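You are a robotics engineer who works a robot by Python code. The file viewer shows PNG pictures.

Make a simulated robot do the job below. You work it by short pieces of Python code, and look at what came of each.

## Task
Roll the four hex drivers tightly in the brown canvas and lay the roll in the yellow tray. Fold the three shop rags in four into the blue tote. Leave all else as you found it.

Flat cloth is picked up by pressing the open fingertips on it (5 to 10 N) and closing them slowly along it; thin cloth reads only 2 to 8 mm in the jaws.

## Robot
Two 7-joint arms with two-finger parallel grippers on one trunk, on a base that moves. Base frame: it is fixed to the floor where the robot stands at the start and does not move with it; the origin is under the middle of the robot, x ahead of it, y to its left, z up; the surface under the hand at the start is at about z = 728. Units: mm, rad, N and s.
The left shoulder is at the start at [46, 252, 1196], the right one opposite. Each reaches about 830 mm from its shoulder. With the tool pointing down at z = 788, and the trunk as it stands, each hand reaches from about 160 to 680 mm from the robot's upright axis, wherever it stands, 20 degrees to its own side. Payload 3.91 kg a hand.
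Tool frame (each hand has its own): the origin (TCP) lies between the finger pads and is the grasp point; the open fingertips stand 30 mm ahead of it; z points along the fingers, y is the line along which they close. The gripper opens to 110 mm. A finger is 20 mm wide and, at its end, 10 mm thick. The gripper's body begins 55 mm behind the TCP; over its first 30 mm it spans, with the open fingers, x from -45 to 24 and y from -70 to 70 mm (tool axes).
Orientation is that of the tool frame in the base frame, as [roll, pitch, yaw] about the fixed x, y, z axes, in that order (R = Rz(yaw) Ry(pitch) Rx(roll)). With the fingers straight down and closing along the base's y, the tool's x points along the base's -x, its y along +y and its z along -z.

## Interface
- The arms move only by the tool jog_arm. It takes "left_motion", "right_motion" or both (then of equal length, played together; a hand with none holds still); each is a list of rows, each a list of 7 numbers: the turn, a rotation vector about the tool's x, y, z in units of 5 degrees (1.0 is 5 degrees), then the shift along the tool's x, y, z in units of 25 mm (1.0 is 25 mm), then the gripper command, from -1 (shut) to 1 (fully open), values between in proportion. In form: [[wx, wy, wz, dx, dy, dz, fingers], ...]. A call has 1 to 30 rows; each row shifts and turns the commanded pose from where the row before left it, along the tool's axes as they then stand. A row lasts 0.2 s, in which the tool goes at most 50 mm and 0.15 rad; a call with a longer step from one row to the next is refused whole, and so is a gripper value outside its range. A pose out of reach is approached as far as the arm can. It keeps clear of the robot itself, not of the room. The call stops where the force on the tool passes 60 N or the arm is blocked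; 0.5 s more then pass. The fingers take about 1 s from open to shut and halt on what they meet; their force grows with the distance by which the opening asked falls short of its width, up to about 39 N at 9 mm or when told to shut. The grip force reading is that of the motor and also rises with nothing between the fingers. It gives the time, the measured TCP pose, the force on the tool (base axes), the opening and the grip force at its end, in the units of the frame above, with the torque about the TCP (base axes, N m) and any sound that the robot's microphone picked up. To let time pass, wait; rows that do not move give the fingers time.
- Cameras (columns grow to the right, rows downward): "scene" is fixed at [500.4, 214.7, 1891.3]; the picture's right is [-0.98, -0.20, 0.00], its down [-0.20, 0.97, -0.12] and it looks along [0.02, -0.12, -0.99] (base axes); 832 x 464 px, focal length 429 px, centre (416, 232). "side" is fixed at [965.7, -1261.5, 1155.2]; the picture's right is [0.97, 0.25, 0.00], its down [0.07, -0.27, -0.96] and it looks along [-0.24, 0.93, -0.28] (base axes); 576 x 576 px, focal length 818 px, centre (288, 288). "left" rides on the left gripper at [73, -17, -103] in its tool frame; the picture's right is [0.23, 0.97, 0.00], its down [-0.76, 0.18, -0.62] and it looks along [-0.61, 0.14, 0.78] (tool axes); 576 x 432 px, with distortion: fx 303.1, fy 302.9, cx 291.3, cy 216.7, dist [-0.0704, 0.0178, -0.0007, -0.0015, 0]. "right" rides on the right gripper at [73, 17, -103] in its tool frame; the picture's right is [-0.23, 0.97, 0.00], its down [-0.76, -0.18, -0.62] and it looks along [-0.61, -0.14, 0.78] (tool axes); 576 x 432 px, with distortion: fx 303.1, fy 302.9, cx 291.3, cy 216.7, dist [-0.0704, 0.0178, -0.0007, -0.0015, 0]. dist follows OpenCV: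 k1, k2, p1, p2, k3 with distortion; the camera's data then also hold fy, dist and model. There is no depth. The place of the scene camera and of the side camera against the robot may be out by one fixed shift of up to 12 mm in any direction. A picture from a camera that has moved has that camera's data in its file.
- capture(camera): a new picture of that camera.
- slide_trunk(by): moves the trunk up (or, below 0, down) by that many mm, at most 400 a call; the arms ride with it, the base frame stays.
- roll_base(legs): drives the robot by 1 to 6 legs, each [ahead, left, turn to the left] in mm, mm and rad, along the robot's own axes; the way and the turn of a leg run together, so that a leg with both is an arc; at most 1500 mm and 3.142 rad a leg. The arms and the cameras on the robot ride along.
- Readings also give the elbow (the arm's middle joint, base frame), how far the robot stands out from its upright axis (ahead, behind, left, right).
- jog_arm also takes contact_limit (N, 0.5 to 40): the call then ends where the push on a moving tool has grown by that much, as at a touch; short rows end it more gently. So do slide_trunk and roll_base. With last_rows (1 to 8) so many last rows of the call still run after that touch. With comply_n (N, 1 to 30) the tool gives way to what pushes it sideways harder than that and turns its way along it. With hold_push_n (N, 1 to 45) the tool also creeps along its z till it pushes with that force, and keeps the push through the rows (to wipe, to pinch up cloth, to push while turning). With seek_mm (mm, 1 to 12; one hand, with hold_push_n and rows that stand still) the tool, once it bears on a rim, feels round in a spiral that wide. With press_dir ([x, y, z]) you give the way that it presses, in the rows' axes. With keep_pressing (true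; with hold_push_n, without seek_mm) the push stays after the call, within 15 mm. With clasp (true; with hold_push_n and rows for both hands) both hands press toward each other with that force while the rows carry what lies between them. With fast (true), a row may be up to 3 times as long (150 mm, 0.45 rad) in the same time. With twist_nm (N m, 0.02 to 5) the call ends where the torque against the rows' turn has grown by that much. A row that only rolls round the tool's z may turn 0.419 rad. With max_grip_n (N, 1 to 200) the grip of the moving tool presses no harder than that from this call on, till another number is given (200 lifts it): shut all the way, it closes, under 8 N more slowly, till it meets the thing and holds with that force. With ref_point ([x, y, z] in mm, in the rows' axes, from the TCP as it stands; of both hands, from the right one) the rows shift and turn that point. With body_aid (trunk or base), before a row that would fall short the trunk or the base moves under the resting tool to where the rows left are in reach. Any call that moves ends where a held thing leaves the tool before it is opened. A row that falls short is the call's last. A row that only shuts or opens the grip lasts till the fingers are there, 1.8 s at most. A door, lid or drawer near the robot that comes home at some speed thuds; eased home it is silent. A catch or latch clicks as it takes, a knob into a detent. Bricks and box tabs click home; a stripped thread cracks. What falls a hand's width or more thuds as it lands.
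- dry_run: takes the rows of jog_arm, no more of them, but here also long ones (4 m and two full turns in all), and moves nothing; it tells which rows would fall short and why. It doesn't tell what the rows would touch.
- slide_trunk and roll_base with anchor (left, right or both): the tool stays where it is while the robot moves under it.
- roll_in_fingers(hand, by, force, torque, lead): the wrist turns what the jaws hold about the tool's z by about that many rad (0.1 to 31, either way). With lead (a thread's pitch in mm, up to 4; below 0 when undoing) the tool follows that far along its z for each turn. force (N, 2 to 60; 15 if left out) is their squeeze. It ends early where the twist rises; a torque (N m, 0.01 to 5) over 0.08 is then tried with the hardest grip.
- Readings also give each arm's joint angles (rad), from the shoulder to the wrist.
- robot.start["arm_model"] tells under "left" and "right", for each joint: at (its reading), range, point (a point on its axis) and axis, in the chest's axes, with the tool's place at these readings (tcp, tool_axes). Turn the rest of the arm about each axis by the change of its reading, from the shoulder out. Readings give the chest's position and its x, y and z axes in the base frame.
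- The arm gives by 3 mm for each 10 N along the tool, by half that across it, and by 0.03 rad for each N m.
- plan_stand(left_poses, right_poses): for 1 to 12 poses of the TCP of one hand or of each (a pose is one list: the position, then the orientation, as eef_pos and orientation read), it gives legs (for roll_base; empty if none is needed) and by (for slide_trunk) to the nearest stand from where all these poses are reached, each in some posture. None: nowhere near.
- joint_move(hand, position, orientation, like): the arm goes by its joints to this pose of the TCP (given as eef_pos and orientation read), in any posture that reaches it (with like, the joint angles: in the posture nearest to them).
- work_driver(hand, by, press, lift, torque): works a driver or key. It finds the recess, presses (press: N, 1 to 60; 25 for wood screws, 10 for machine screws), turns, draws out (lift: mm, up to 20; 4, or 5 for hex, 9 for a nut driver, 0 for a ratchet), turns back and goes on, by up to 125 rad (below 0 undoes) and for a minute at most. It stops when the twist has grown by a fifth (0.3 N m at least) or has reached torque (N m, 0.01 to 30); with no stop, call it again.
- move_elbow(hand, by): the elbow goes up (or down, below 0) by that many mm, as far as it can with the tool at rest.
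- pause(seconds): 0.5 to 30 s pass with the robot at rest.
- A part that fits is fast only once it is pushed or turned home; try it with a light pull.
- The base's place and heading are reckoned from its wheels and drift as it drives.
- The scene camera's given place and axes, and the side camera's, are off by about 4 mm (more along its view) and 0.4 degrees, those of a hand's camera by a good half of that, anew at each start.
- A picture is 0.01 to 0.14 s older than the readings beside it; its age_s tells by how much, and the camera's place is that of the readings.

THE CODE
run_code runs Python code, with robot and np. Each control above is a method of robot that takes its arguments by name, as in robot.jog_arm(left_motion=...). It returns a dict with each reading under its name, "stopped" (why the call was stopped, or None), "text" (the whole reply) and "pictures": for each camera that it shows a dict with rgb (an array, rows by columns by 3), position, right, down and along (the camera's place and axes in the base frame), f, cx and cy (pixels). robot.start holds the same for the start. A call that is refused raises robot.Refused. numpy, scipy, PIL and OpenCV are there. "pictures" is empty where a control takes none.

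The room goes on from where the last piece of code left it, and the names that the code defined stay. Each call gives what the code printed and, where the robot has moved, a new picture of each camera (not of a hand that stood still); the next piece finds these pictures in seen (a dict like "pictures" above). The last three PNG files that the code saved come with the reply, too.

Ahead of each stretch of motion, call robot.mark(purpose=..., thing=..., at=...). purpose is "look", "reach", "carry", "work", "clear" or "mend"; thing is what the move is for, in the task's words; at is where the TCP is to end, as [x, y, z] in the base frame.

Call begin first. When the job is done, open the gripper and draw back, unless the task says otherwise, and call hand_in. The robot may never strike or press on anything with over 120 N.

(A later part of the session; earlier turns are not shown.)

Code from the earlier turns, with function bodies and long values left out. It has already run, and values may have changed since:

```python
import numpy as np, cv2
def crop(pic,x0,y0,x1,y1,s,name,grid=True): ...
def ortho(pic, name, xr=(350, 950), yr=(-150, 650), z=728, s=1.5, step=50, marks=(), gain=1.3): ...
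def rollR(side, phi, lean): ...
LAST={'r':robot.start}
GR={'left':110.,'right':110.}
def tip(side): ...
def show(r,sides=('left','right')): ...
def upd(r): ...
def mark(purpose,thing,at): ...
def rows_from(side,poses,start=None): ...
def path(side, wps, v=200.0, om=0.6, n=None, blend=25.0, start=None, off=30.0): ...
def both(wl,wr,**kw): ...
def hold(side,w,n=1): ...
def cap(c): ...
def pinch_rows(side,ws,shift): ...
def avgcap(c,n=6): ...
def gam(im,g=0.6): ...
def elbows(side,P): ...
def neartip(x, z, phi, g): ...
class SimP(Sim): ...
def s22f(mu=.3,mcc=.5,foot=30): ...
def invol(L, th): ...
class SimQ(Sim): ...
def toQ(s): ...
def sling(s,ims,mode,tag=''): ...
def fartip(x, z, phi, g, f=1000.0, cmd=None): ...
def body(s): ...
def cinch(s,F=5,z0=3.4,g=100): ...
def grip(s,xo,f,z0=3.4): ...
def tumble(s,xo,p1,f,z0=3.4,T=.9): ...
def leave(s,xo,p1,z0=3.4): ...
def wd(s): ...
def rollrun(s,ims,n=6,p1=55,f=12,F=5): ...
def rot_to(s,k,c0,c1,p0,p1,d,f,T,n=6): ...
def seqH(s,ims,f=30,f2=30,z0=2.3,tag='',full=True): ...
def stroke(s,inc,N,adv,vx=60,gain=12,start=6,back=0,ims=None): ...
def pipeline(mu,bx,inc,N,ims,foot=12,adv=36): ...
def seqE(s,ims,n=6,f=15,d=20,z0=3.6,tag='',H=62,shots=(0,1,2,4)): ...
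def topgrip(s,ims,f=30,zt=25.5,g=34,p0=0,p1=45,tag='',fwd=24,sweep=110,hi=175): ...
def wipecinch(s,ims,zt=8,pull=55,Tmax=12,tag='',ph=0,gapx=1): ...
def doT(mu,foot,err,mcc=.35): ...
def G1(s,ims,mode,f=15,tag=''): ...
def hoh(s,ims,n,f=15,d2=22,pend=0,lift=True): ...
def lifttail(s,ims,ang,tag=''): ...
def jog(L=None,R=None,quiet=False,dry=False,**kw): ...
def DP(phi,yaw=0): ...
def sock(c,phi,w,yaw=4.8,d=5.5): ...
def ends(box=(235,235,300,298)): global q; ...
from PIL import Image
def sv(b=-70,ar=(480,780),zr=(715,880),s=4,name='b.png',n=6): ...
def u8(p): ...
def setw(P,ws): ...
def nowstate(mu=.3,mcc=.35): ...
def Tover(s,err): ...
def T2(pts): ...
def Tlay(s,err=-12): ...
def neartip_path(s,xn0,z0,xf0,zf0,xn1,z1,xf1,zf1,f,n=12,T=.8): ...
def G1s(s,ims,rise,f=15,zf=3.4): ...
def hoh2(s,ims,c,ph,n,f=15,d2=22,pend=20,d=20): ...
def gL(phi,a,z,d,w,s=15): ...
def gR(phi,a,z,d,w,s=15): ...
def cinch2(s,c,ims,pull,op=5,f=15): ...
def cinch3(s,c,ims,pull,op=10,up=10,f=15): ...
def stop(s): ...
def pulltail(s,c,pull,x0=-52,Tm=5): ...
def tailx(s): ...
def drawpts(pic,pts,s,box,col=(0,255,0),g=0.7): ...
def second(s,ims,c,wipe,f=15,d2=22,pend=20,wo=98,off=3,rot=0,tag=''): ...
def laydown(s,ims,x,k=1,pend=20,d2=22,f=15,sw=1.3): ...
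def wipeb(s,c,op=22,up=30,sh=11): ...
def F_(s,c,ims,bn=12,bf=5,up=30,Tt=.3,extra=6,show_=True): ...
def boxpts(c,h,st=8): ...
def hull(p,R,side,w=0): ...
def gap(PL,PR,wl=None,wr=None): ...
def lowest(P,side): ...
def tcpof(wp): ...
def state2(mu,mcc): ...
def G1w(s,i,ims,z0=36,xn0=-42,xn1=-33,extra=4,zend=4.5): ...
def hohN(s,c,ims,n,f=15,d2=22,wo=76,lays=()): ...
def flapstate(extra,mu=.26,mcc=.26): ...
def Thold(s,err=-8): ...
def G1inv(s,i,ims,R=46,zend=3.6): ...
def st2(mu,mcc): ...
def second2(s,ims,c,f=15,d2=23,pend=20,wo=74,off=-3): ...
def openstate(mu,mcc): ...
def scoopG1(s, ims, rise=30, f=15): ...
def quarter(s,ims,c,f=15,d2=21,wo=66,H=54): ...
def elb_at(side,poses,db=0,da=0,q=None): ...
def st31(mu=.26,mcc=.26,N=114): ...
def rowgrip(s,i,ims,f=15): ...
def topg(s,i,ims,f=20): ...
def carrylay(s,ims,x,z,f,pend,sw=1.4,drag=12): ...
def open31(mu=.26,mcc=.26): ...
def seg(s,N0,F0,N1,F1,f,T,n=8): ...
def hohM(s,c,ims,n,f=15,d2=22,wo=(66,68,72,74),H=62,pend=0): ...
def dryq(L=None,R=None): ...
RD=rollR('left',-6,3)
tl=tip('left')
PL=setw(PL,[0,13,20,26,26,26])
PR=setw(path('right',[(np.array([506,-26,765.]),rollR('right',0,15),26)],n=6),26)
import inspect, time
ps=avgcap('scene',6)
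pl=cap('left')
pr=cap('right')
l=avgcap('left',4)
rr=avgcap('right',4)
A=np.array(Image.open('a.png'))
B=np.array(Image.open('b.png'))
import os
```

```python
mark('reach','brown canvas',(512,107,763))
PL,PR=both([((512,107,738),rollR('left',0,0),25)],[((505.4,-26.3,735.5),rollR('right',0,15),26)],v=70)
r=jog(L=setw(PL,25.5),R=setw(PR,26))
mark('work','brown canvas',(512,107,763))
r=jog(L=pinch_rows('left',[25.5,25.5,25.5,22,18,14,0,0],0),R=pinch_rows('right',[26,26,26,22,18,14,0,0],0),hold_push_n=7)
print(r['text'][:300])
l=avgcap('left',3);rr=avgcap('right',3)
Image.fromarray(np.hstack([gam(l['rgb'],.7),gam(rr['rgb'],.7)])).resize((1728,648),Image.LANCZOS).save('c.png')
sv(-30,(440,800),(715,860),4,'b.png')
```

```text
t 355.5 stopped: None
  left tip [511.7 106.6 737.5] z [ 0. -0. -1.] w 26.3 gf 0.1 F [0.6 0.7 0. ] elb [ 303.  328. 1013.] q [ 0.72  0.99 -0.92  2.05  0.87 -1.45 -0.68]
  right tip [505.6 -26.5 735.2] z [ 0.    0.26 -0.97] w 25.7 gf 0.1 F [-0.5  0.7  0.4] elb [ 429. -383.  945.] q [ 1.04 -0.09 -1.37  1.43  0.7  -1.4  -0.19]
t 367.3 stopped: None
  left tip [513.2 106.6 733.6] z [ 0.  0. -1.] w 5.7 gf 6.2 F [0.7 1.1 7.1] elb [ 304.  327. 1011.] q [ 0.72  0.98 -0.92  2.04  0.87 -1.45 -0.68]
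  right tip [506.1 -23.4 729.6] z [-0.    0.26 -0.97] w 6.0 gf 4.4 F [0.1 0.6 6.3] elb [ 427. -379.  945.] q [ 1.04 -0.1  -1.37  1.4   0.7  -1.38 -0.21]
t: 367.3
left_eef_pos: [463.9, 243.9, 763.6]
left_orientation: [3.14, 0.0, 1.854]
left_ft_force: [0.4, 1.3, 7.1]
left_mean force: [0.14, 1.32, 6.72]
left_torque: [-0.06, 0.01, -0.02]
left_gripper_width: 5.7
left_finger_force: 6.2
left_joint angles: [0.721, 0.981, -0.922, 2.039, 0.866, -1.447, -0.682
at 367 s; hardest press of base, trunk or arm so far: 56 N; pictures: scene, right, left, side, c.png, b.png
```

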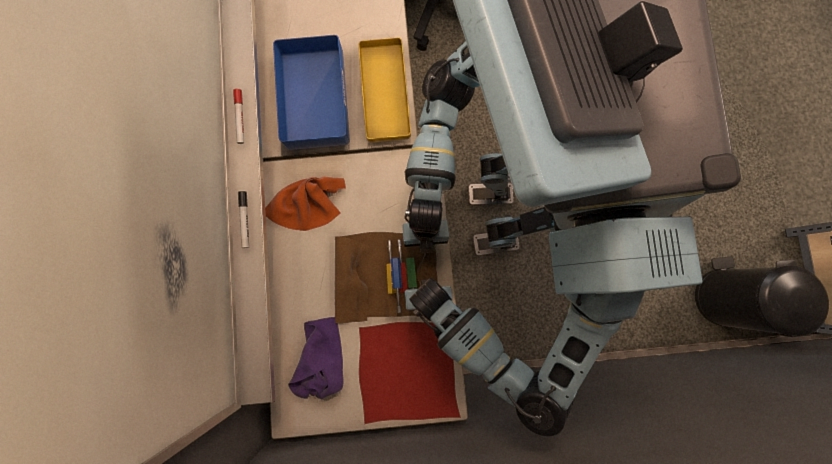

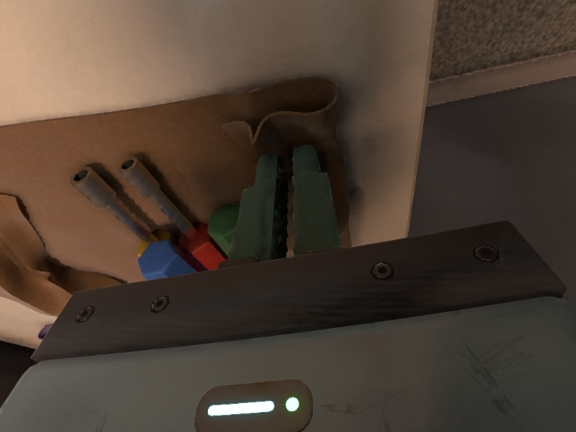

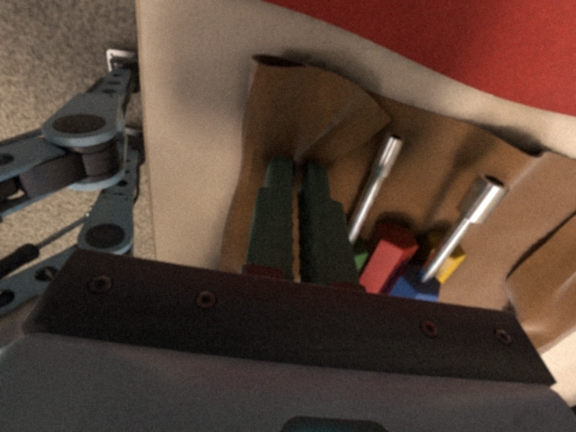

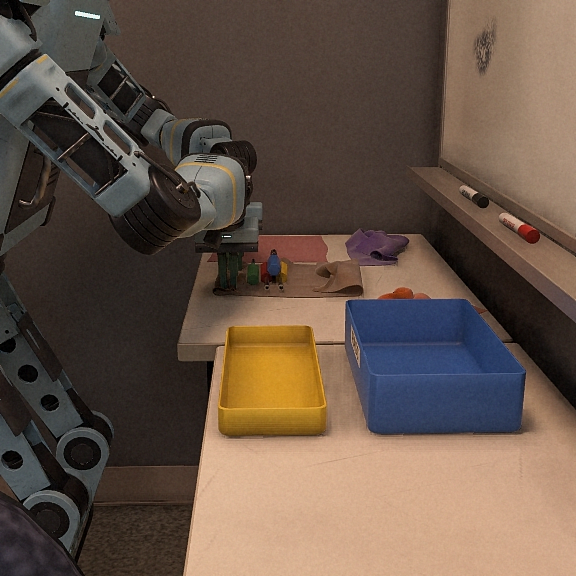

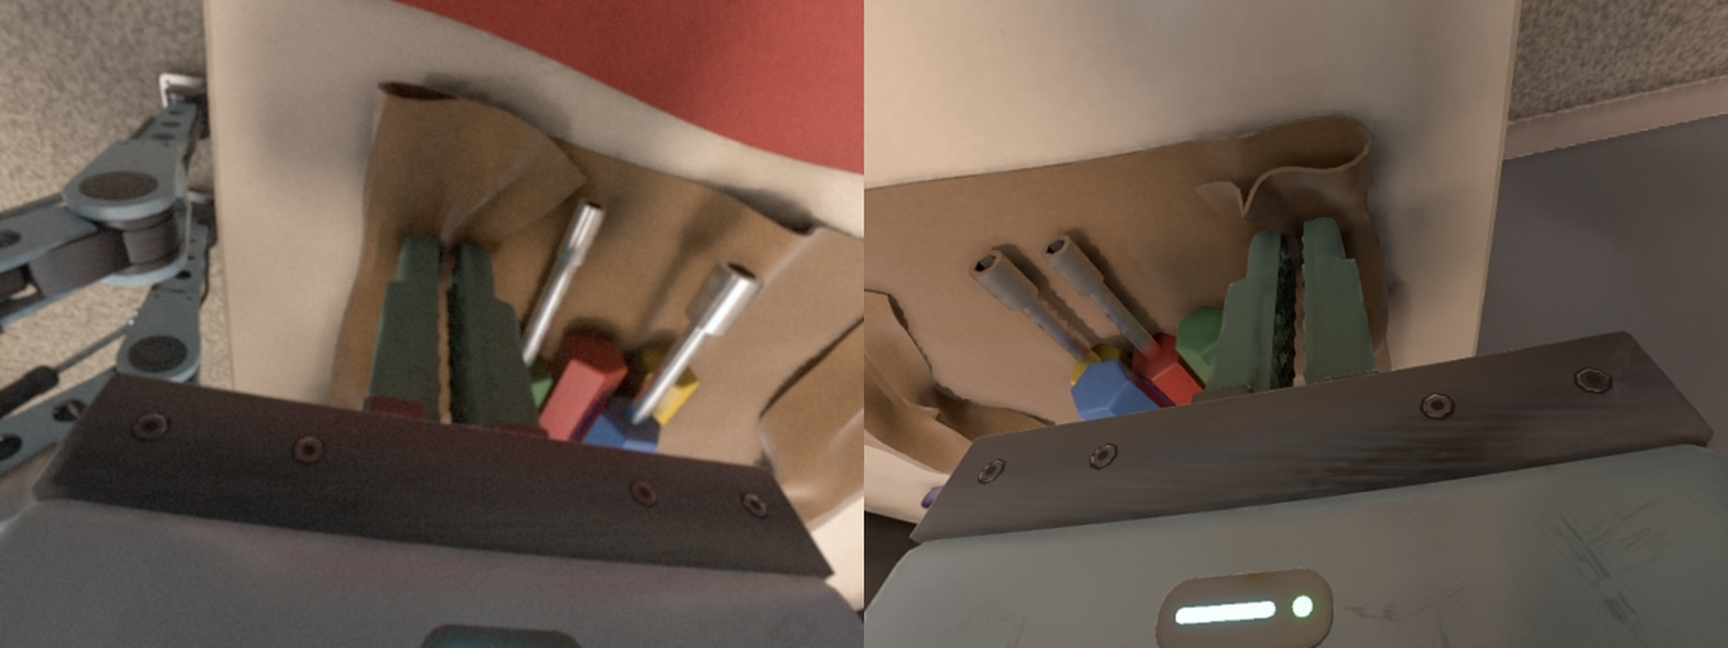

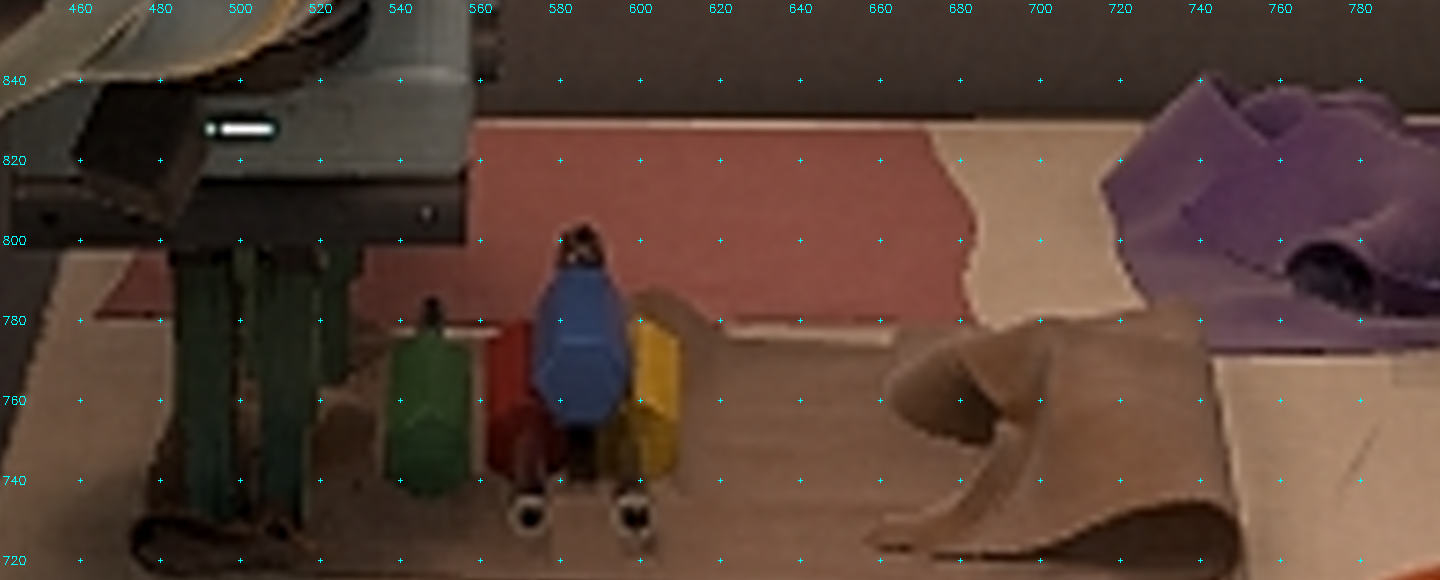

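```python
print(r['text'])
c=robot.capture(camera='left');print({k:v for k,v in c.items() if k not in('pictures','text')})
```

```text
t: 367.3
left_eef_pos: [463.9, 243.9, 763.6]
left_orientation: [3.14, 0.0, 1.854]
left_ft_force: [0.4, 1.3, 7.1]
left_mean force: [0.14, 1.32, 6.72]
left_torque: [-0.06, 0.01, -0.02]
left_gripper_width: 5.7
left_finger_force: 6.2
left_joint angles: [0.721, 0.981, -0.922, 2.039, 0.866, -1.447, -0.682]
left_elbow: [202.3, 397.8, 1011.0]
right_eef_pos: [495.1, 109.6, 758.6]
right_orientation: [-3.141, 0.26, -1.288]
right_ft_force: [-0.1, 0.6, 6.3]
right_mean force: [-0.17, -0.35, 6.76]
right_torque: [-0.03, -0.13, 0.0]
right_gripper_width: 6.0
right_finger_force: 4.4
right_joint angles: [1.04, -0.099, -1.37, 1.398, 0.705, -1.384, -0.206]
right_elbow: [514.9, -246.2, 944.9]
left joints allow a turn about the tool's z of: [2.443, -4.712]
right joints allow a turn about the tool's z of: [1.396, -3.142]
trunk travel left (down, up): [-453.0, 62.0]
robot x, y, heading: [213.6, -138.0, 0.279]
stands out: [400.0, 280.0, 590.0, 310.0]
chest position: [240.2, -128.0, 1202.2]
chest axes: [[0.9016, 0.2609, -0.3451], [-0.2779, 0.9606, 0.0002], [0.3316, 0.0957, 0.9386]]
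hardest press of base, trunk or arm so far: 56 N
stops so far: 1
{'stopped': None, 'taken': ''}
at 367 s; hardest press of base, trunk or arm so far: 56 N; pictures: none, as the robot has not moved
```

```python
r=upd(robot.pause(seconds=0.5));show(r)
```

```text
t 367.8 stopped: None
  left tip [513.2 106.6 733.7] z [ 0.  0. -1.] w 5.7 gf 7.1 F [0.6 1.2 6.8] elb [ 304.  327. 1011.] q [ 0.72  0.98 -0.92  2.04  0.87 -1.45 -0.68]
  right tip [506.1 -23.4 729.6] z [-0.    0.26 -0.97] w 6.0 gf 3.9 F [0.2 0.9 5.7] elb [ 427. -379.  945.] q [ 1.04 -0.1  -1.37  1.4   0.7  -1.38 -0.21]
at 368 s; hardest press of base, trunk or arm so far: 56 N; pictures: scene, side
```

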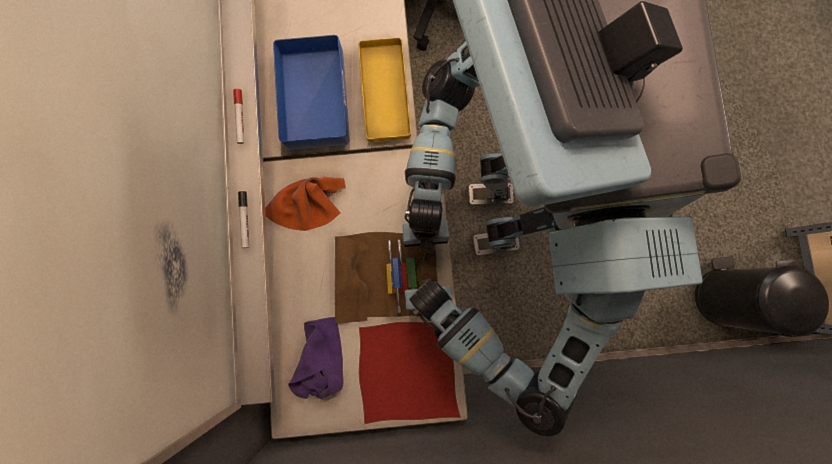

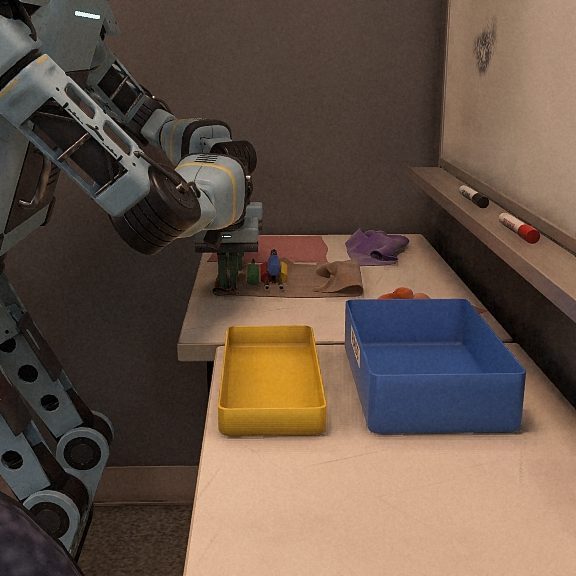

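```python
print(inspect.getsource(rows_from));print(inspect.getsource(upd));print(GR)
print(rows_from('left',hold('left',0,2)))
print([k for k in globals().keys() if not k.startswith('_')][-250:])
```

```text
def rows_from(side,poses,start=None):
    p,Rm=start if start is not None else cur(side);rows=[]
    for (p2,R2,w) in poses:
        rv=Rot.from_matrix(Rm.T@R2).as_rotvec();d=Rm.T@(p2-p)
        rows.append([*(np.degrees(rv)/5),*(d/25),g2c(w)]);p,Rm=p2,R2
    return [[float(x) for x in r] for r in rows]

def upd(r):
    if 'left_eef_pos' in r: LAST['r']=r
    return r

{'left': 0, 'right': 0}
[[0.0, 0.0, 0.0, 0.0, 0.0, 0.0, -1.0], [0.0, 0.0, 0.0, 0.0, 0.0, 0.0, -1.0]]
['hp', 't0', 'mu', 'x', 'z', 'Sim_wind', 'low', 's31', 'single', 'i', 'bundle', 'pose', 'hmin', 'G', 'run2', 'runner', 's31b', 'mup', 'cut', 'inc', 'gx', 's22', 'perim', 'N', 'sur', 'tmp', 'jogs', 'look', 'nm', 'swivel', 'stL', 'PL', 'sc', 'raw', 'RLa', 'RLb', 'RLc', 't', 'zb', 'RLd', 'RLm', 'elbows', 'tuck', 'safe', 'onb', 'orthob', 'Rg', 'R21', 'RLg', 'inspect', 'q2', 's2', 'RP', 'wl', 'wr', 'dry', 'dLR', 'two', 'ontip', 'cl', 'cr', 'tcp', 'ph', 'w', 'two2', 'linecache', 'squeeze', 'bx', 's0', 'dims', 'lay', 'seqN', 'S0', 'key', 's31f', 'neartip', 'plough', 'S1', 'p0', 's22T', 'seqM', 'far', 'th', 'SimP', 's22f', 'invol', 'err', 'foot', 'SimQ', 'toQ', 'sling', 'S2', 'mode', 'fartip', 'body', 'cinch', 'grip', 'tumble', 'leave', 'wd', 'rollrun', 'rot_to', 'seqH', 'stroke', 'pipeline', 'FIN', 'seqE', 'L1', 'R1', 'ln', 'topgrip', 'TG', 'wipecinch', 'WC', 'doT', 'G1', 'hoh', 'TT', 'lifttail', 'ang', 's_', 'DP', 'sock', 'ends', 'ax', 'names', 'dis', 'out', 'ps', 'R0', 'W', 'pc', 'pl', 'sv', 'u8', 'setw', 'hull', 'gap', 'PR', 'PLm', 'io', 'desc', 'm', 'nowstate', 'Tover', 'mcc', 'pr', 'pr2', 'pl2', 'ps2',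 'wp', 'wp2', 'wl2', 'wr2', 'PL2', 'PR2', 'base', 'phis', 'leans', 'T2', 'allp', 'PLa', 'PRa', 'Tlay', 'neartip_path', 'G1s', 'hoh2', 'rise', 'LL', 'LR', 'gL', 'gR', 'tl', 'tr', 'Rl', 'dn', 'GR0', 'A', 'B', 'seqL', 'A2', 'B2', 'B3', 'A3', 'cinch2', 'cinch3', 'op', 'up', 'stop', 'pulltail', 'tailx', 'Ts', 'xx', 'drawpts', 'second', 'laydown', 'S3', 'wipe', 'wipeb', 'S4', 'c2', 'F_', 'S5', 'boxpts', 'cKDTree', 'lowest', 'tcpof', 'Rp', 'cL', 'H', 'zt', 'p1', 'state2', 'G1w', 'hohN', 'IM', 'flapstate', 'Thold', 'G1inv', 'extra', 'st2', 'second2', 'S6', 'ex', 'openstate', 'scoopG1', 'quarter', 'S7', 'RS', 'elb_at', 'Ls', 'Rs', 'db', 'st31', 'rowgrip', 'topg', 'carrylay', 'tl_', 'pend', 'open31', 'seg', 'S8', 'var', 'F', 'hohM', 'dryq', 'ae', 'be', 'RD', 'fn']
at 368 s; hardest press of base, trunk or arm so far: 56 N; pictures: none, as the robot has not moved
```

```python
mark('work','brown canvas',(545,107,822))
wl=[((516,106.5,765),rollR('left',0,0),0),((545,106,795),rollR('left',0,0),0)]
wr=[((510,-23.5,762),rollR('right',0,15),0),((542,-23,792),rollR('right',0,15),0)]
PL,PR=both(wl,wr,v=70)
r=jog(L=hold('left',0,1)+PL,R=hold('right',0,1)+PR,max_grip_n=200)
l=avgcap('left',3);rr=avgcap('right',3)
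Image.fromarray(np.hstack([gam(l['rgb'],.7),gam(rr['rgb'],.7)])).resize((1728,648),Image.LANCZOS).save('c.png')
sv(-30,(440,800),(715,860),4,'b.png')
```

```text
t 369.9 stopped: None
  left tip [544.3 106.4 791.8] z [-0. -0. -1.] w 2.1 gf 38.6 F [0.4 0.3 0.2] elb [ 328.  325. 1023.] q [ 0.84  0.97 -0.86  2.06  0.99 -1.59 -0.7 ]
  right tip [542.3 -23.7 788.2] z [-0.    0.26 -0.97] w 2.1 gf 39.0 F [-0.4  0.3 -0.1] elb [ 453. -373.  970.] q [ 1.14 -0.12 -1.28  1.42  0.78 -1.49 -0.22]
at 370 s; hardest press of base, trunk or arm so far: 56 N; pictures: scene, right, left, side, c.png, b.png
```

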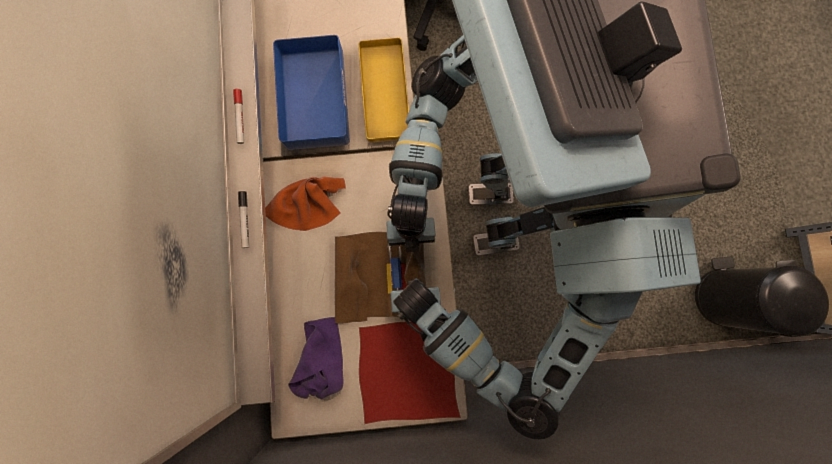

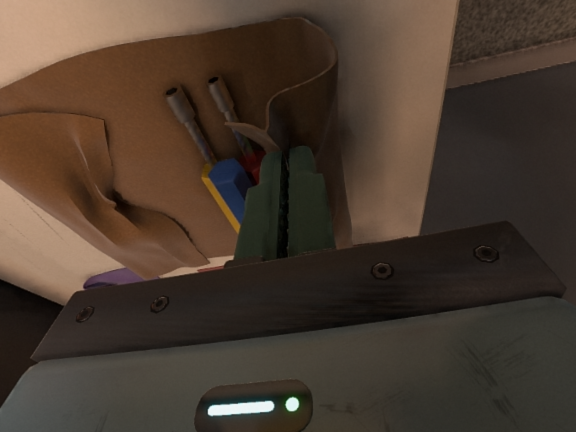

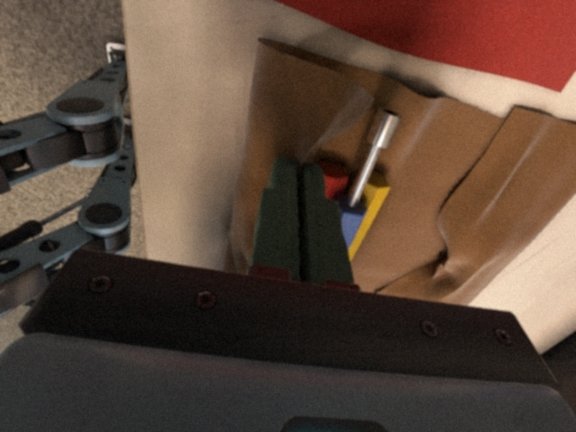

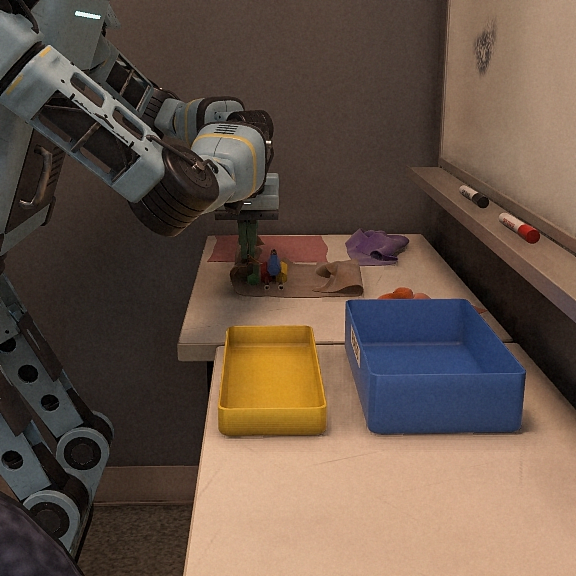

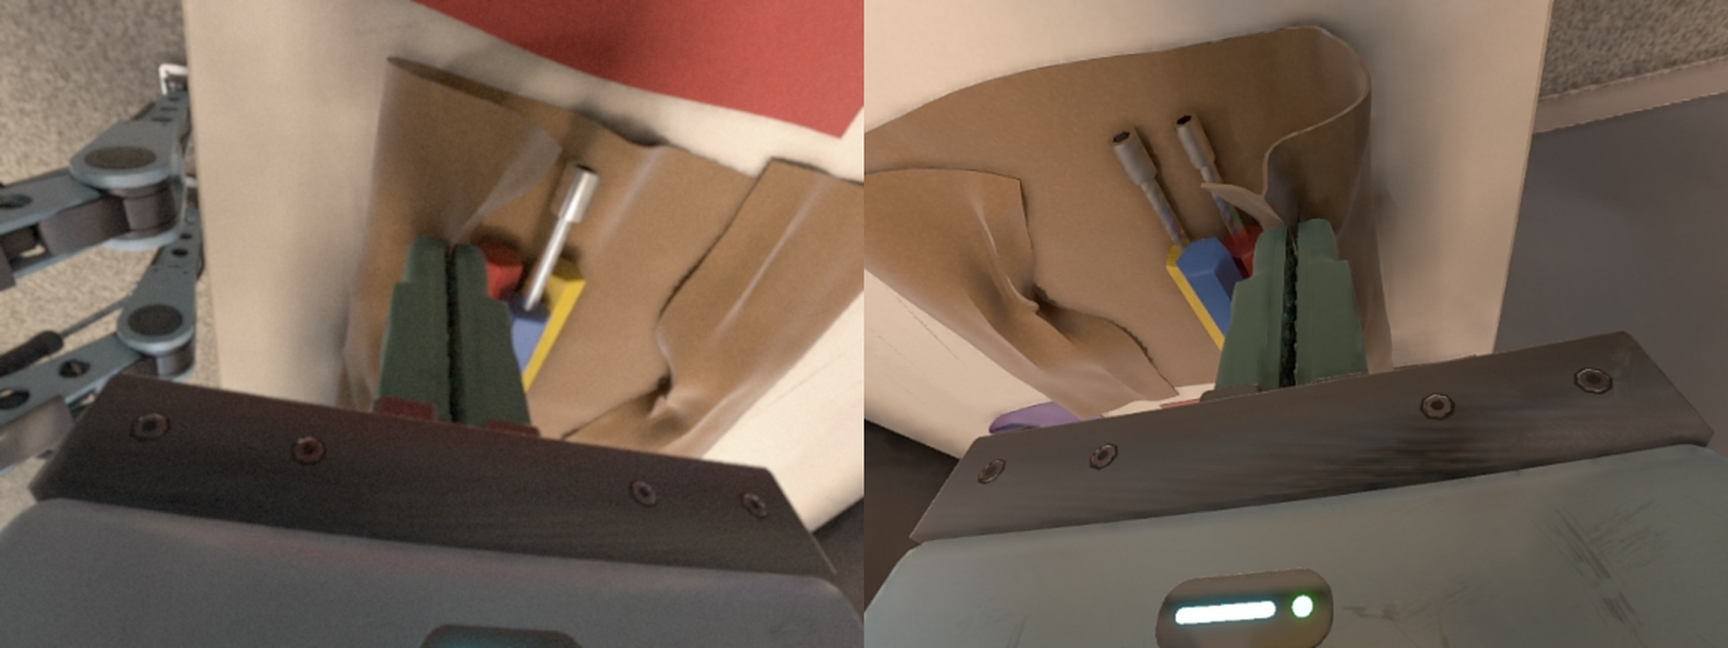

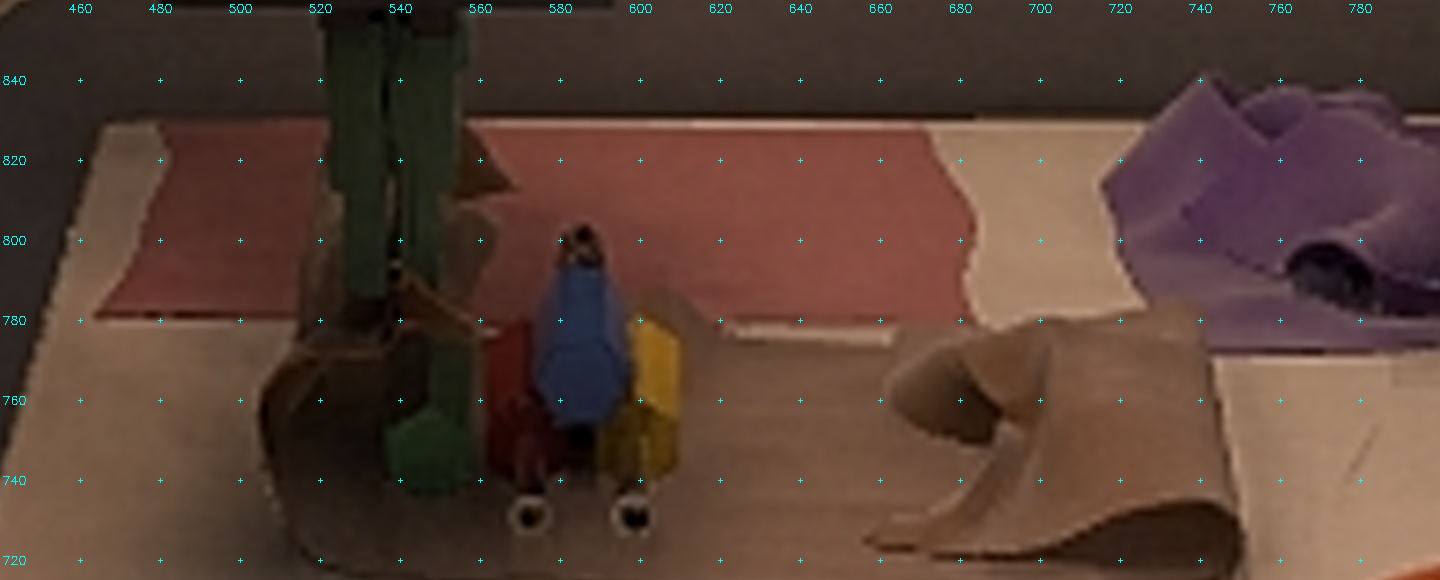

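```python
mark('work','brown canvas',(610,104,818))
wl=[((580,106,802),rollR('left',0,0),0),((610,104.5,789),rollR('left',0,0),0)]
wr=[((578,-23,798),rollR('right',0,15),0),((608,-21.5,785),rollR('right',0,15),0)]
PL,PR=both(wl,wr,v=60)
print(gap(PL,PR))
r=jog(L=PL,R=PR)
l=avgcap('left',3);rr=avgcap('right',3)
Image.fromarray(np.hstack([gam(l['rgb'],.7),gam(rr['rgb'],.7)])).resize((1728,648),Image.LANCZOS).save('c.png')
sv(-30,(440,800),(715,860),4,'b.png')
```

```text
[63. 63. 63. 62. 61. 60. 60.]
t 371.7 stopped: None
  left tip [609.7 103.7 789. ] z [-0. -0. -1.] w 2.1 gf 38.3 F [-0.1  0.8 -0.1] elb [ 369.  295. 1011.] q [ 0.97  0.84 -0.87  1.82  0.99 -1.62 -0.82]
  right tip [607.5 -20.7 785. ] z [-0.    0.26 -0.96] w 2.1 gf 39.2 F [-0.6  0.6  0. ] elb [ 468. -354.  994.] q [ 1.22 -0.18 -1.21  1.15  0.85 -1.41 -0.42]
at 372 s; hardest press of base, trunk or arm so far: 56 N; pictures: scene, right, left, side, c.png, b.png
```

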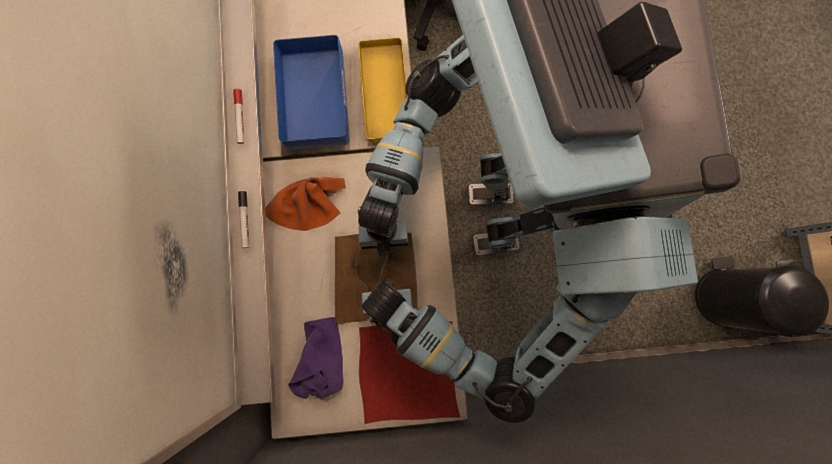

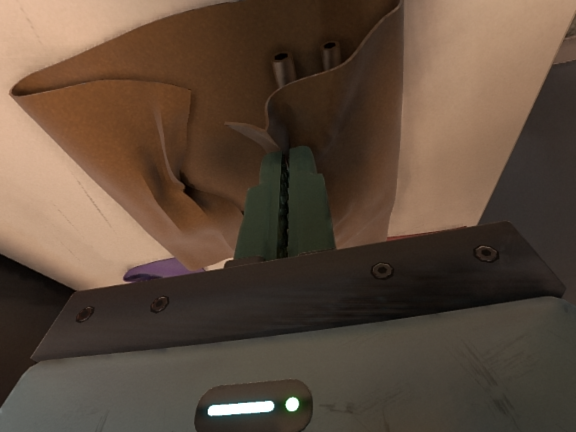

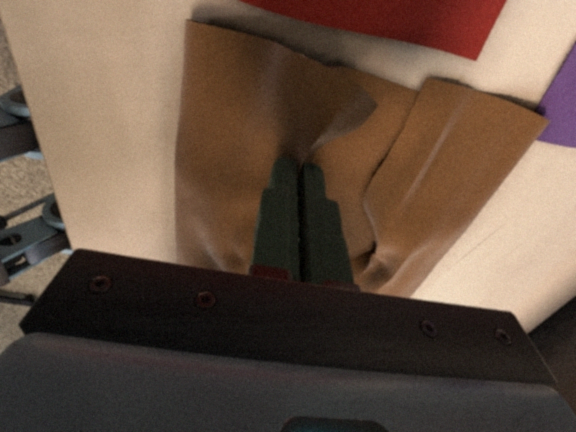

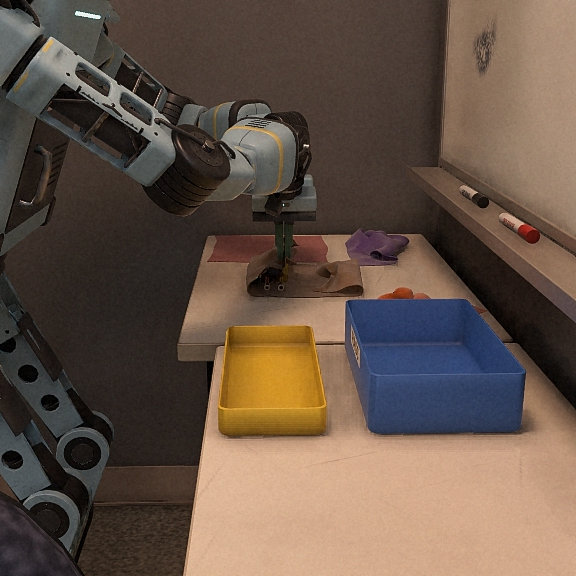

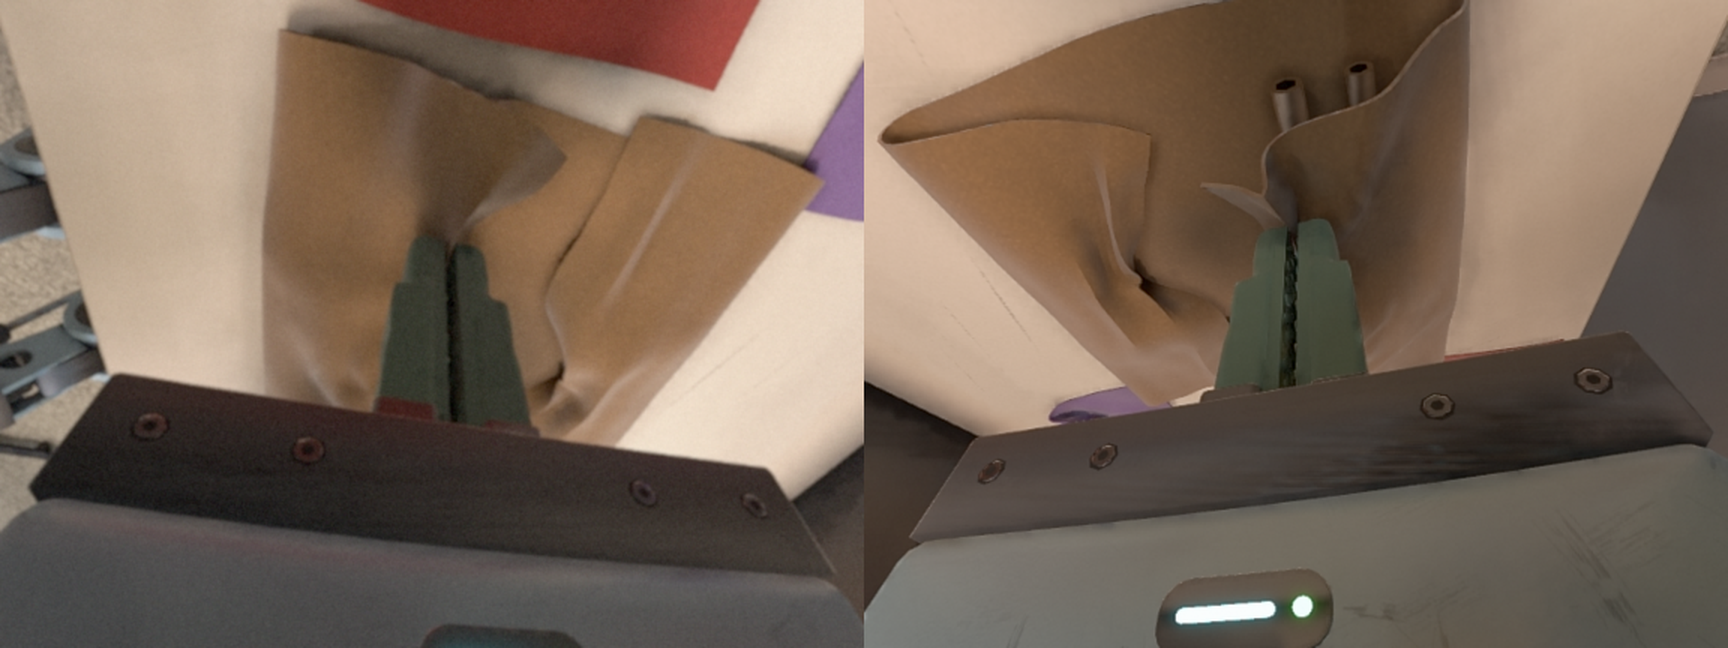

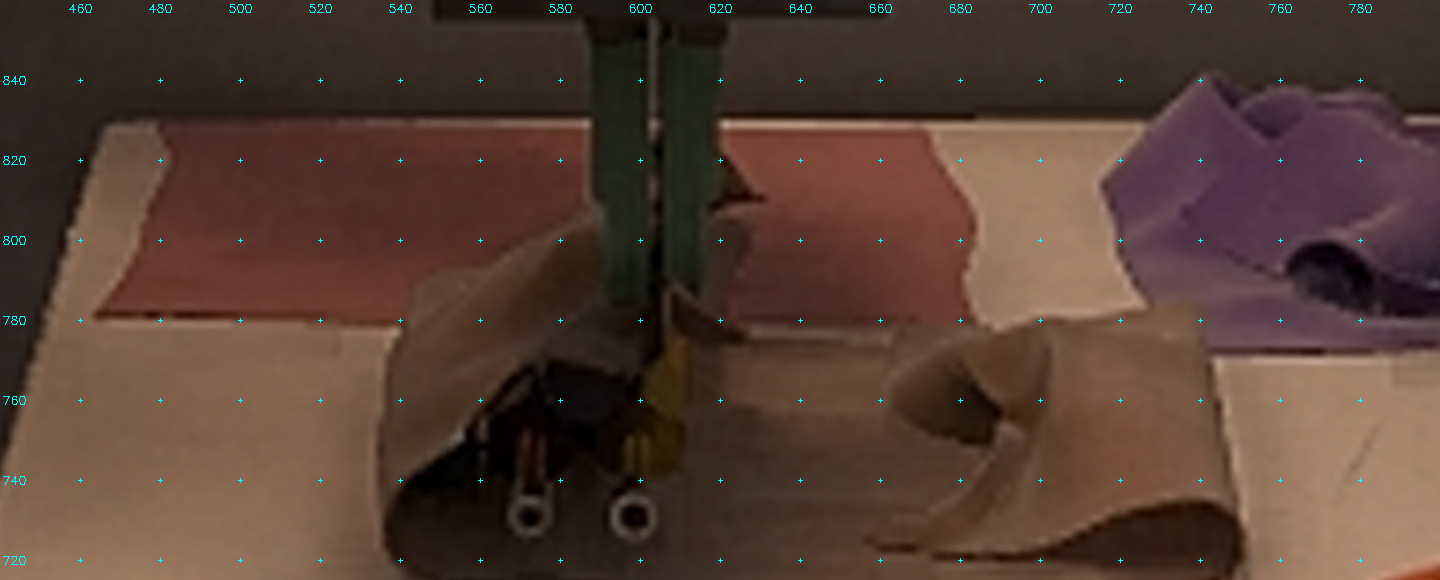

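```python
mark('work','brown canvas',(625,102,790))
wl=[((621,103,778),rollR('left',0,0),0),((625,102,760),rollR('left',0,0),0)]
wr=[((619,-20,774),rollR('right',0,15),0),((623,-19,754),rollR('right',0,15),0)]
PL,PR=both(wl,wr,v=50)
r=jog(L=PL,R=PR)
l=avgcap('left',3);rr=avgcap('right',3)
Image.fromarray(np.hstack([gam(l['rgb'],.7),gam(rr['rgb'],.7)])).resize((1728,648),Image.LANCZOS).save('c.png')
sv(-30,(440,800),(715,860),4,'b.png')
q=avgcap('scene');q['rgb']=gam(q['rgb'],0.8);_=ortho(q,'a.png',xr=(480,790),yr=(-120,200),z=745,s=2.5,step=20,gain=1)
```

```text
t 373.3 stopped: None
  left tip [625.3 102.8 759.4] z [ 0. -0. -1.] w 2.1 gf 39.3 F [0.1 0.9 0.3] elb [ 374.  282. 1000.] q [ 0.97  0.79 -0.9   1.71  0.95 -1.56 -0.88]
  right tip [622.6 -19.7 754.2] z [ 0.    0.25 -0.97] w 2.1 gf 38.7 F [-0.4  0.6  0.5] elb [ 462. -339.  996.] q [ 1.21 -0.22 -1.22  0.98  0.84 -1.32 -0.49]
at 373 s; hardest press of base, trunk or arm so far: 56 N; pictures: scene, right, left, side, c.png, b.png, a.png
```

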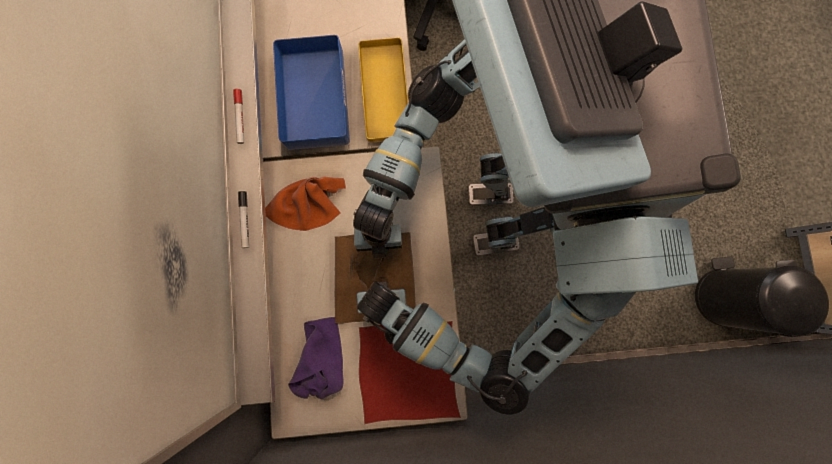

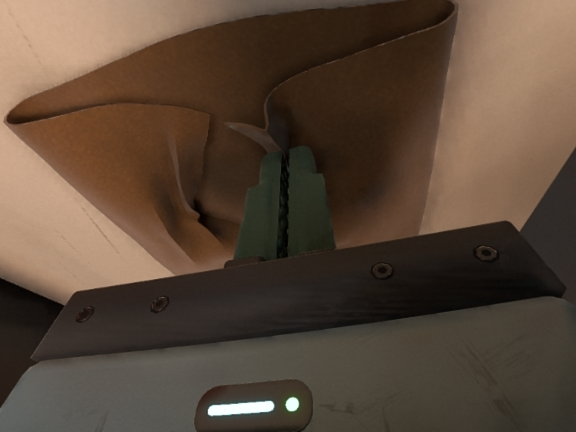

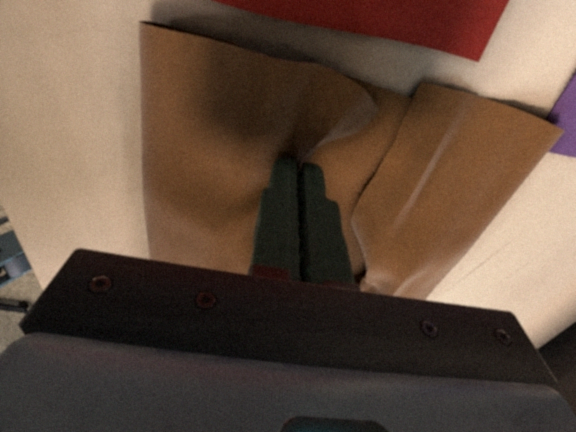

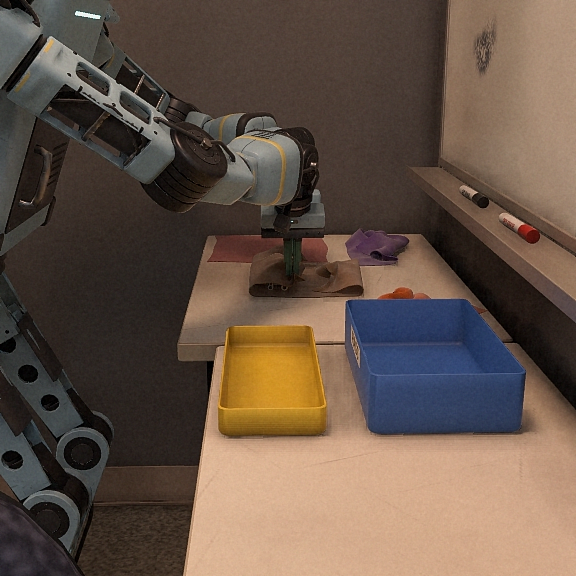

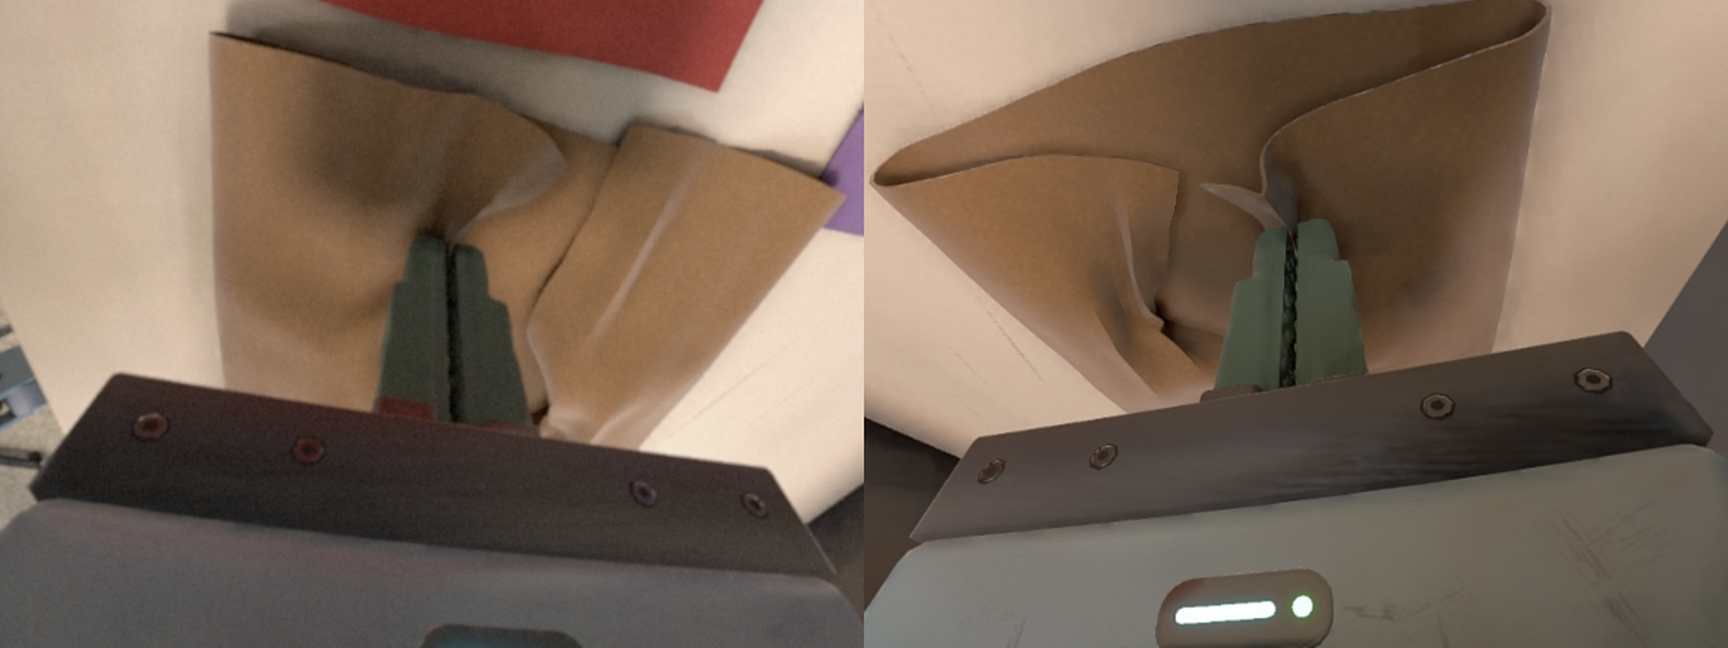

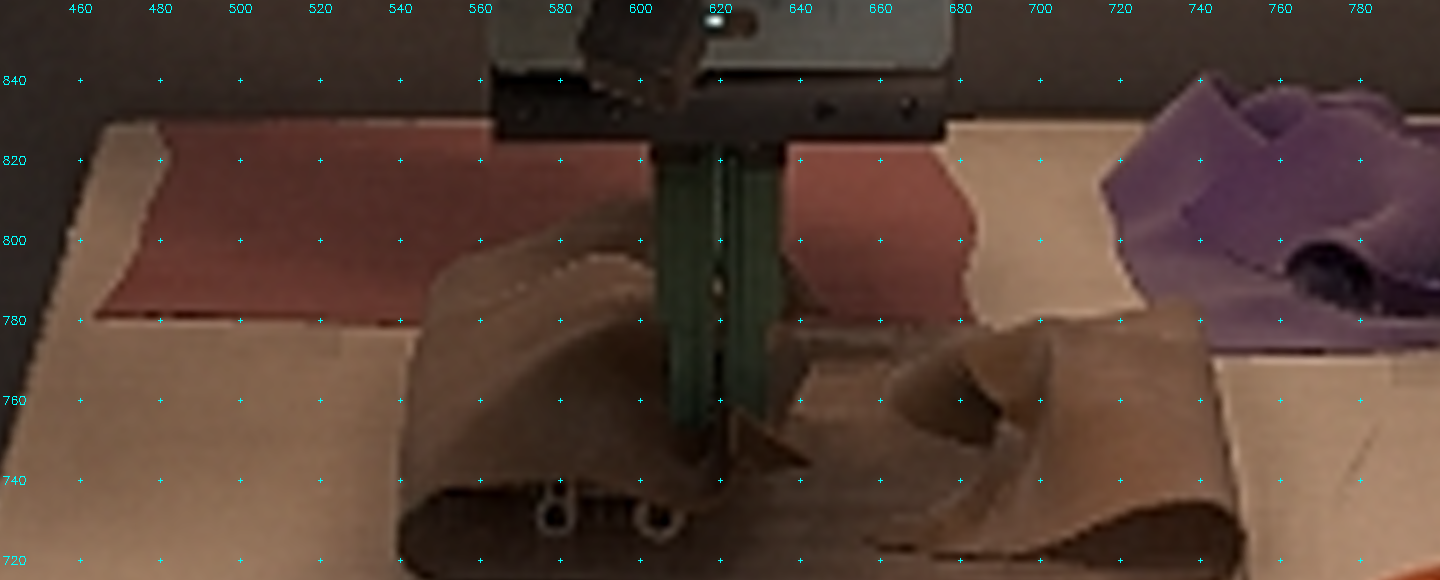

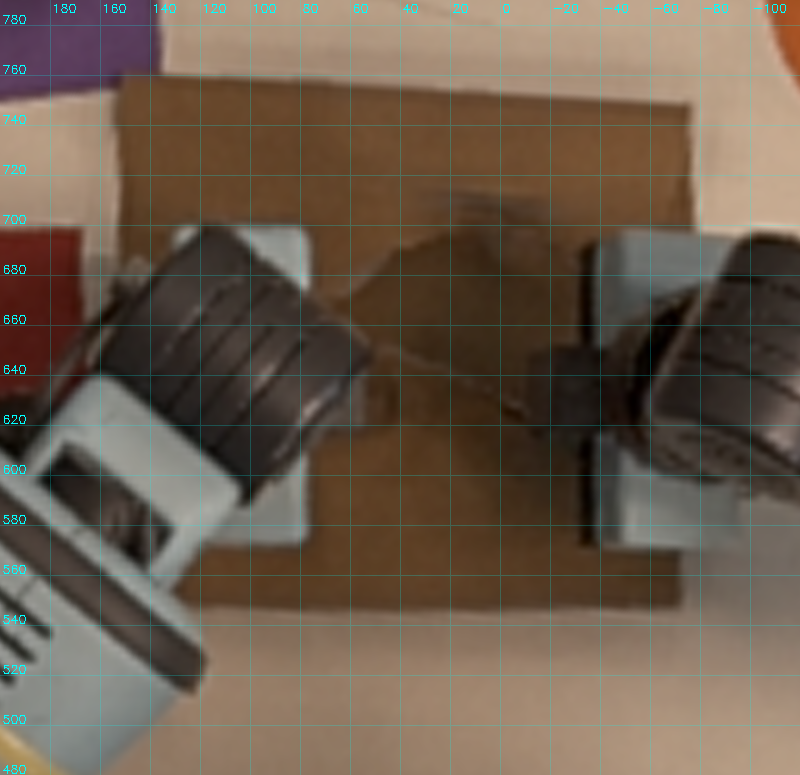

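```python
l=avgcap('left',4);l['rgb']=gam(l['rgb'],.7);rr=avgcap('right',4);rr['rgb']=gam(rr['rgb'],.7)
ortho(l,'a.png',xr=(600,780),yr=(20,170),z=738,s=4.5,step=10,gain=1)
ortho(rr,'b.png',xr=(600,780),yr=(-100,50),z=733,s=4.5,step=10,gain=1)
A=np.array(Image.open('a.png'));B=np.array(Image.open('b.png'));Image.fromarray(np.hstack([A,B])).save('a.png');os.remove('b.png')
```

```text
at 373 s; hardest press of base, trunk or arm so far: 56 N; pictures: a.png
```

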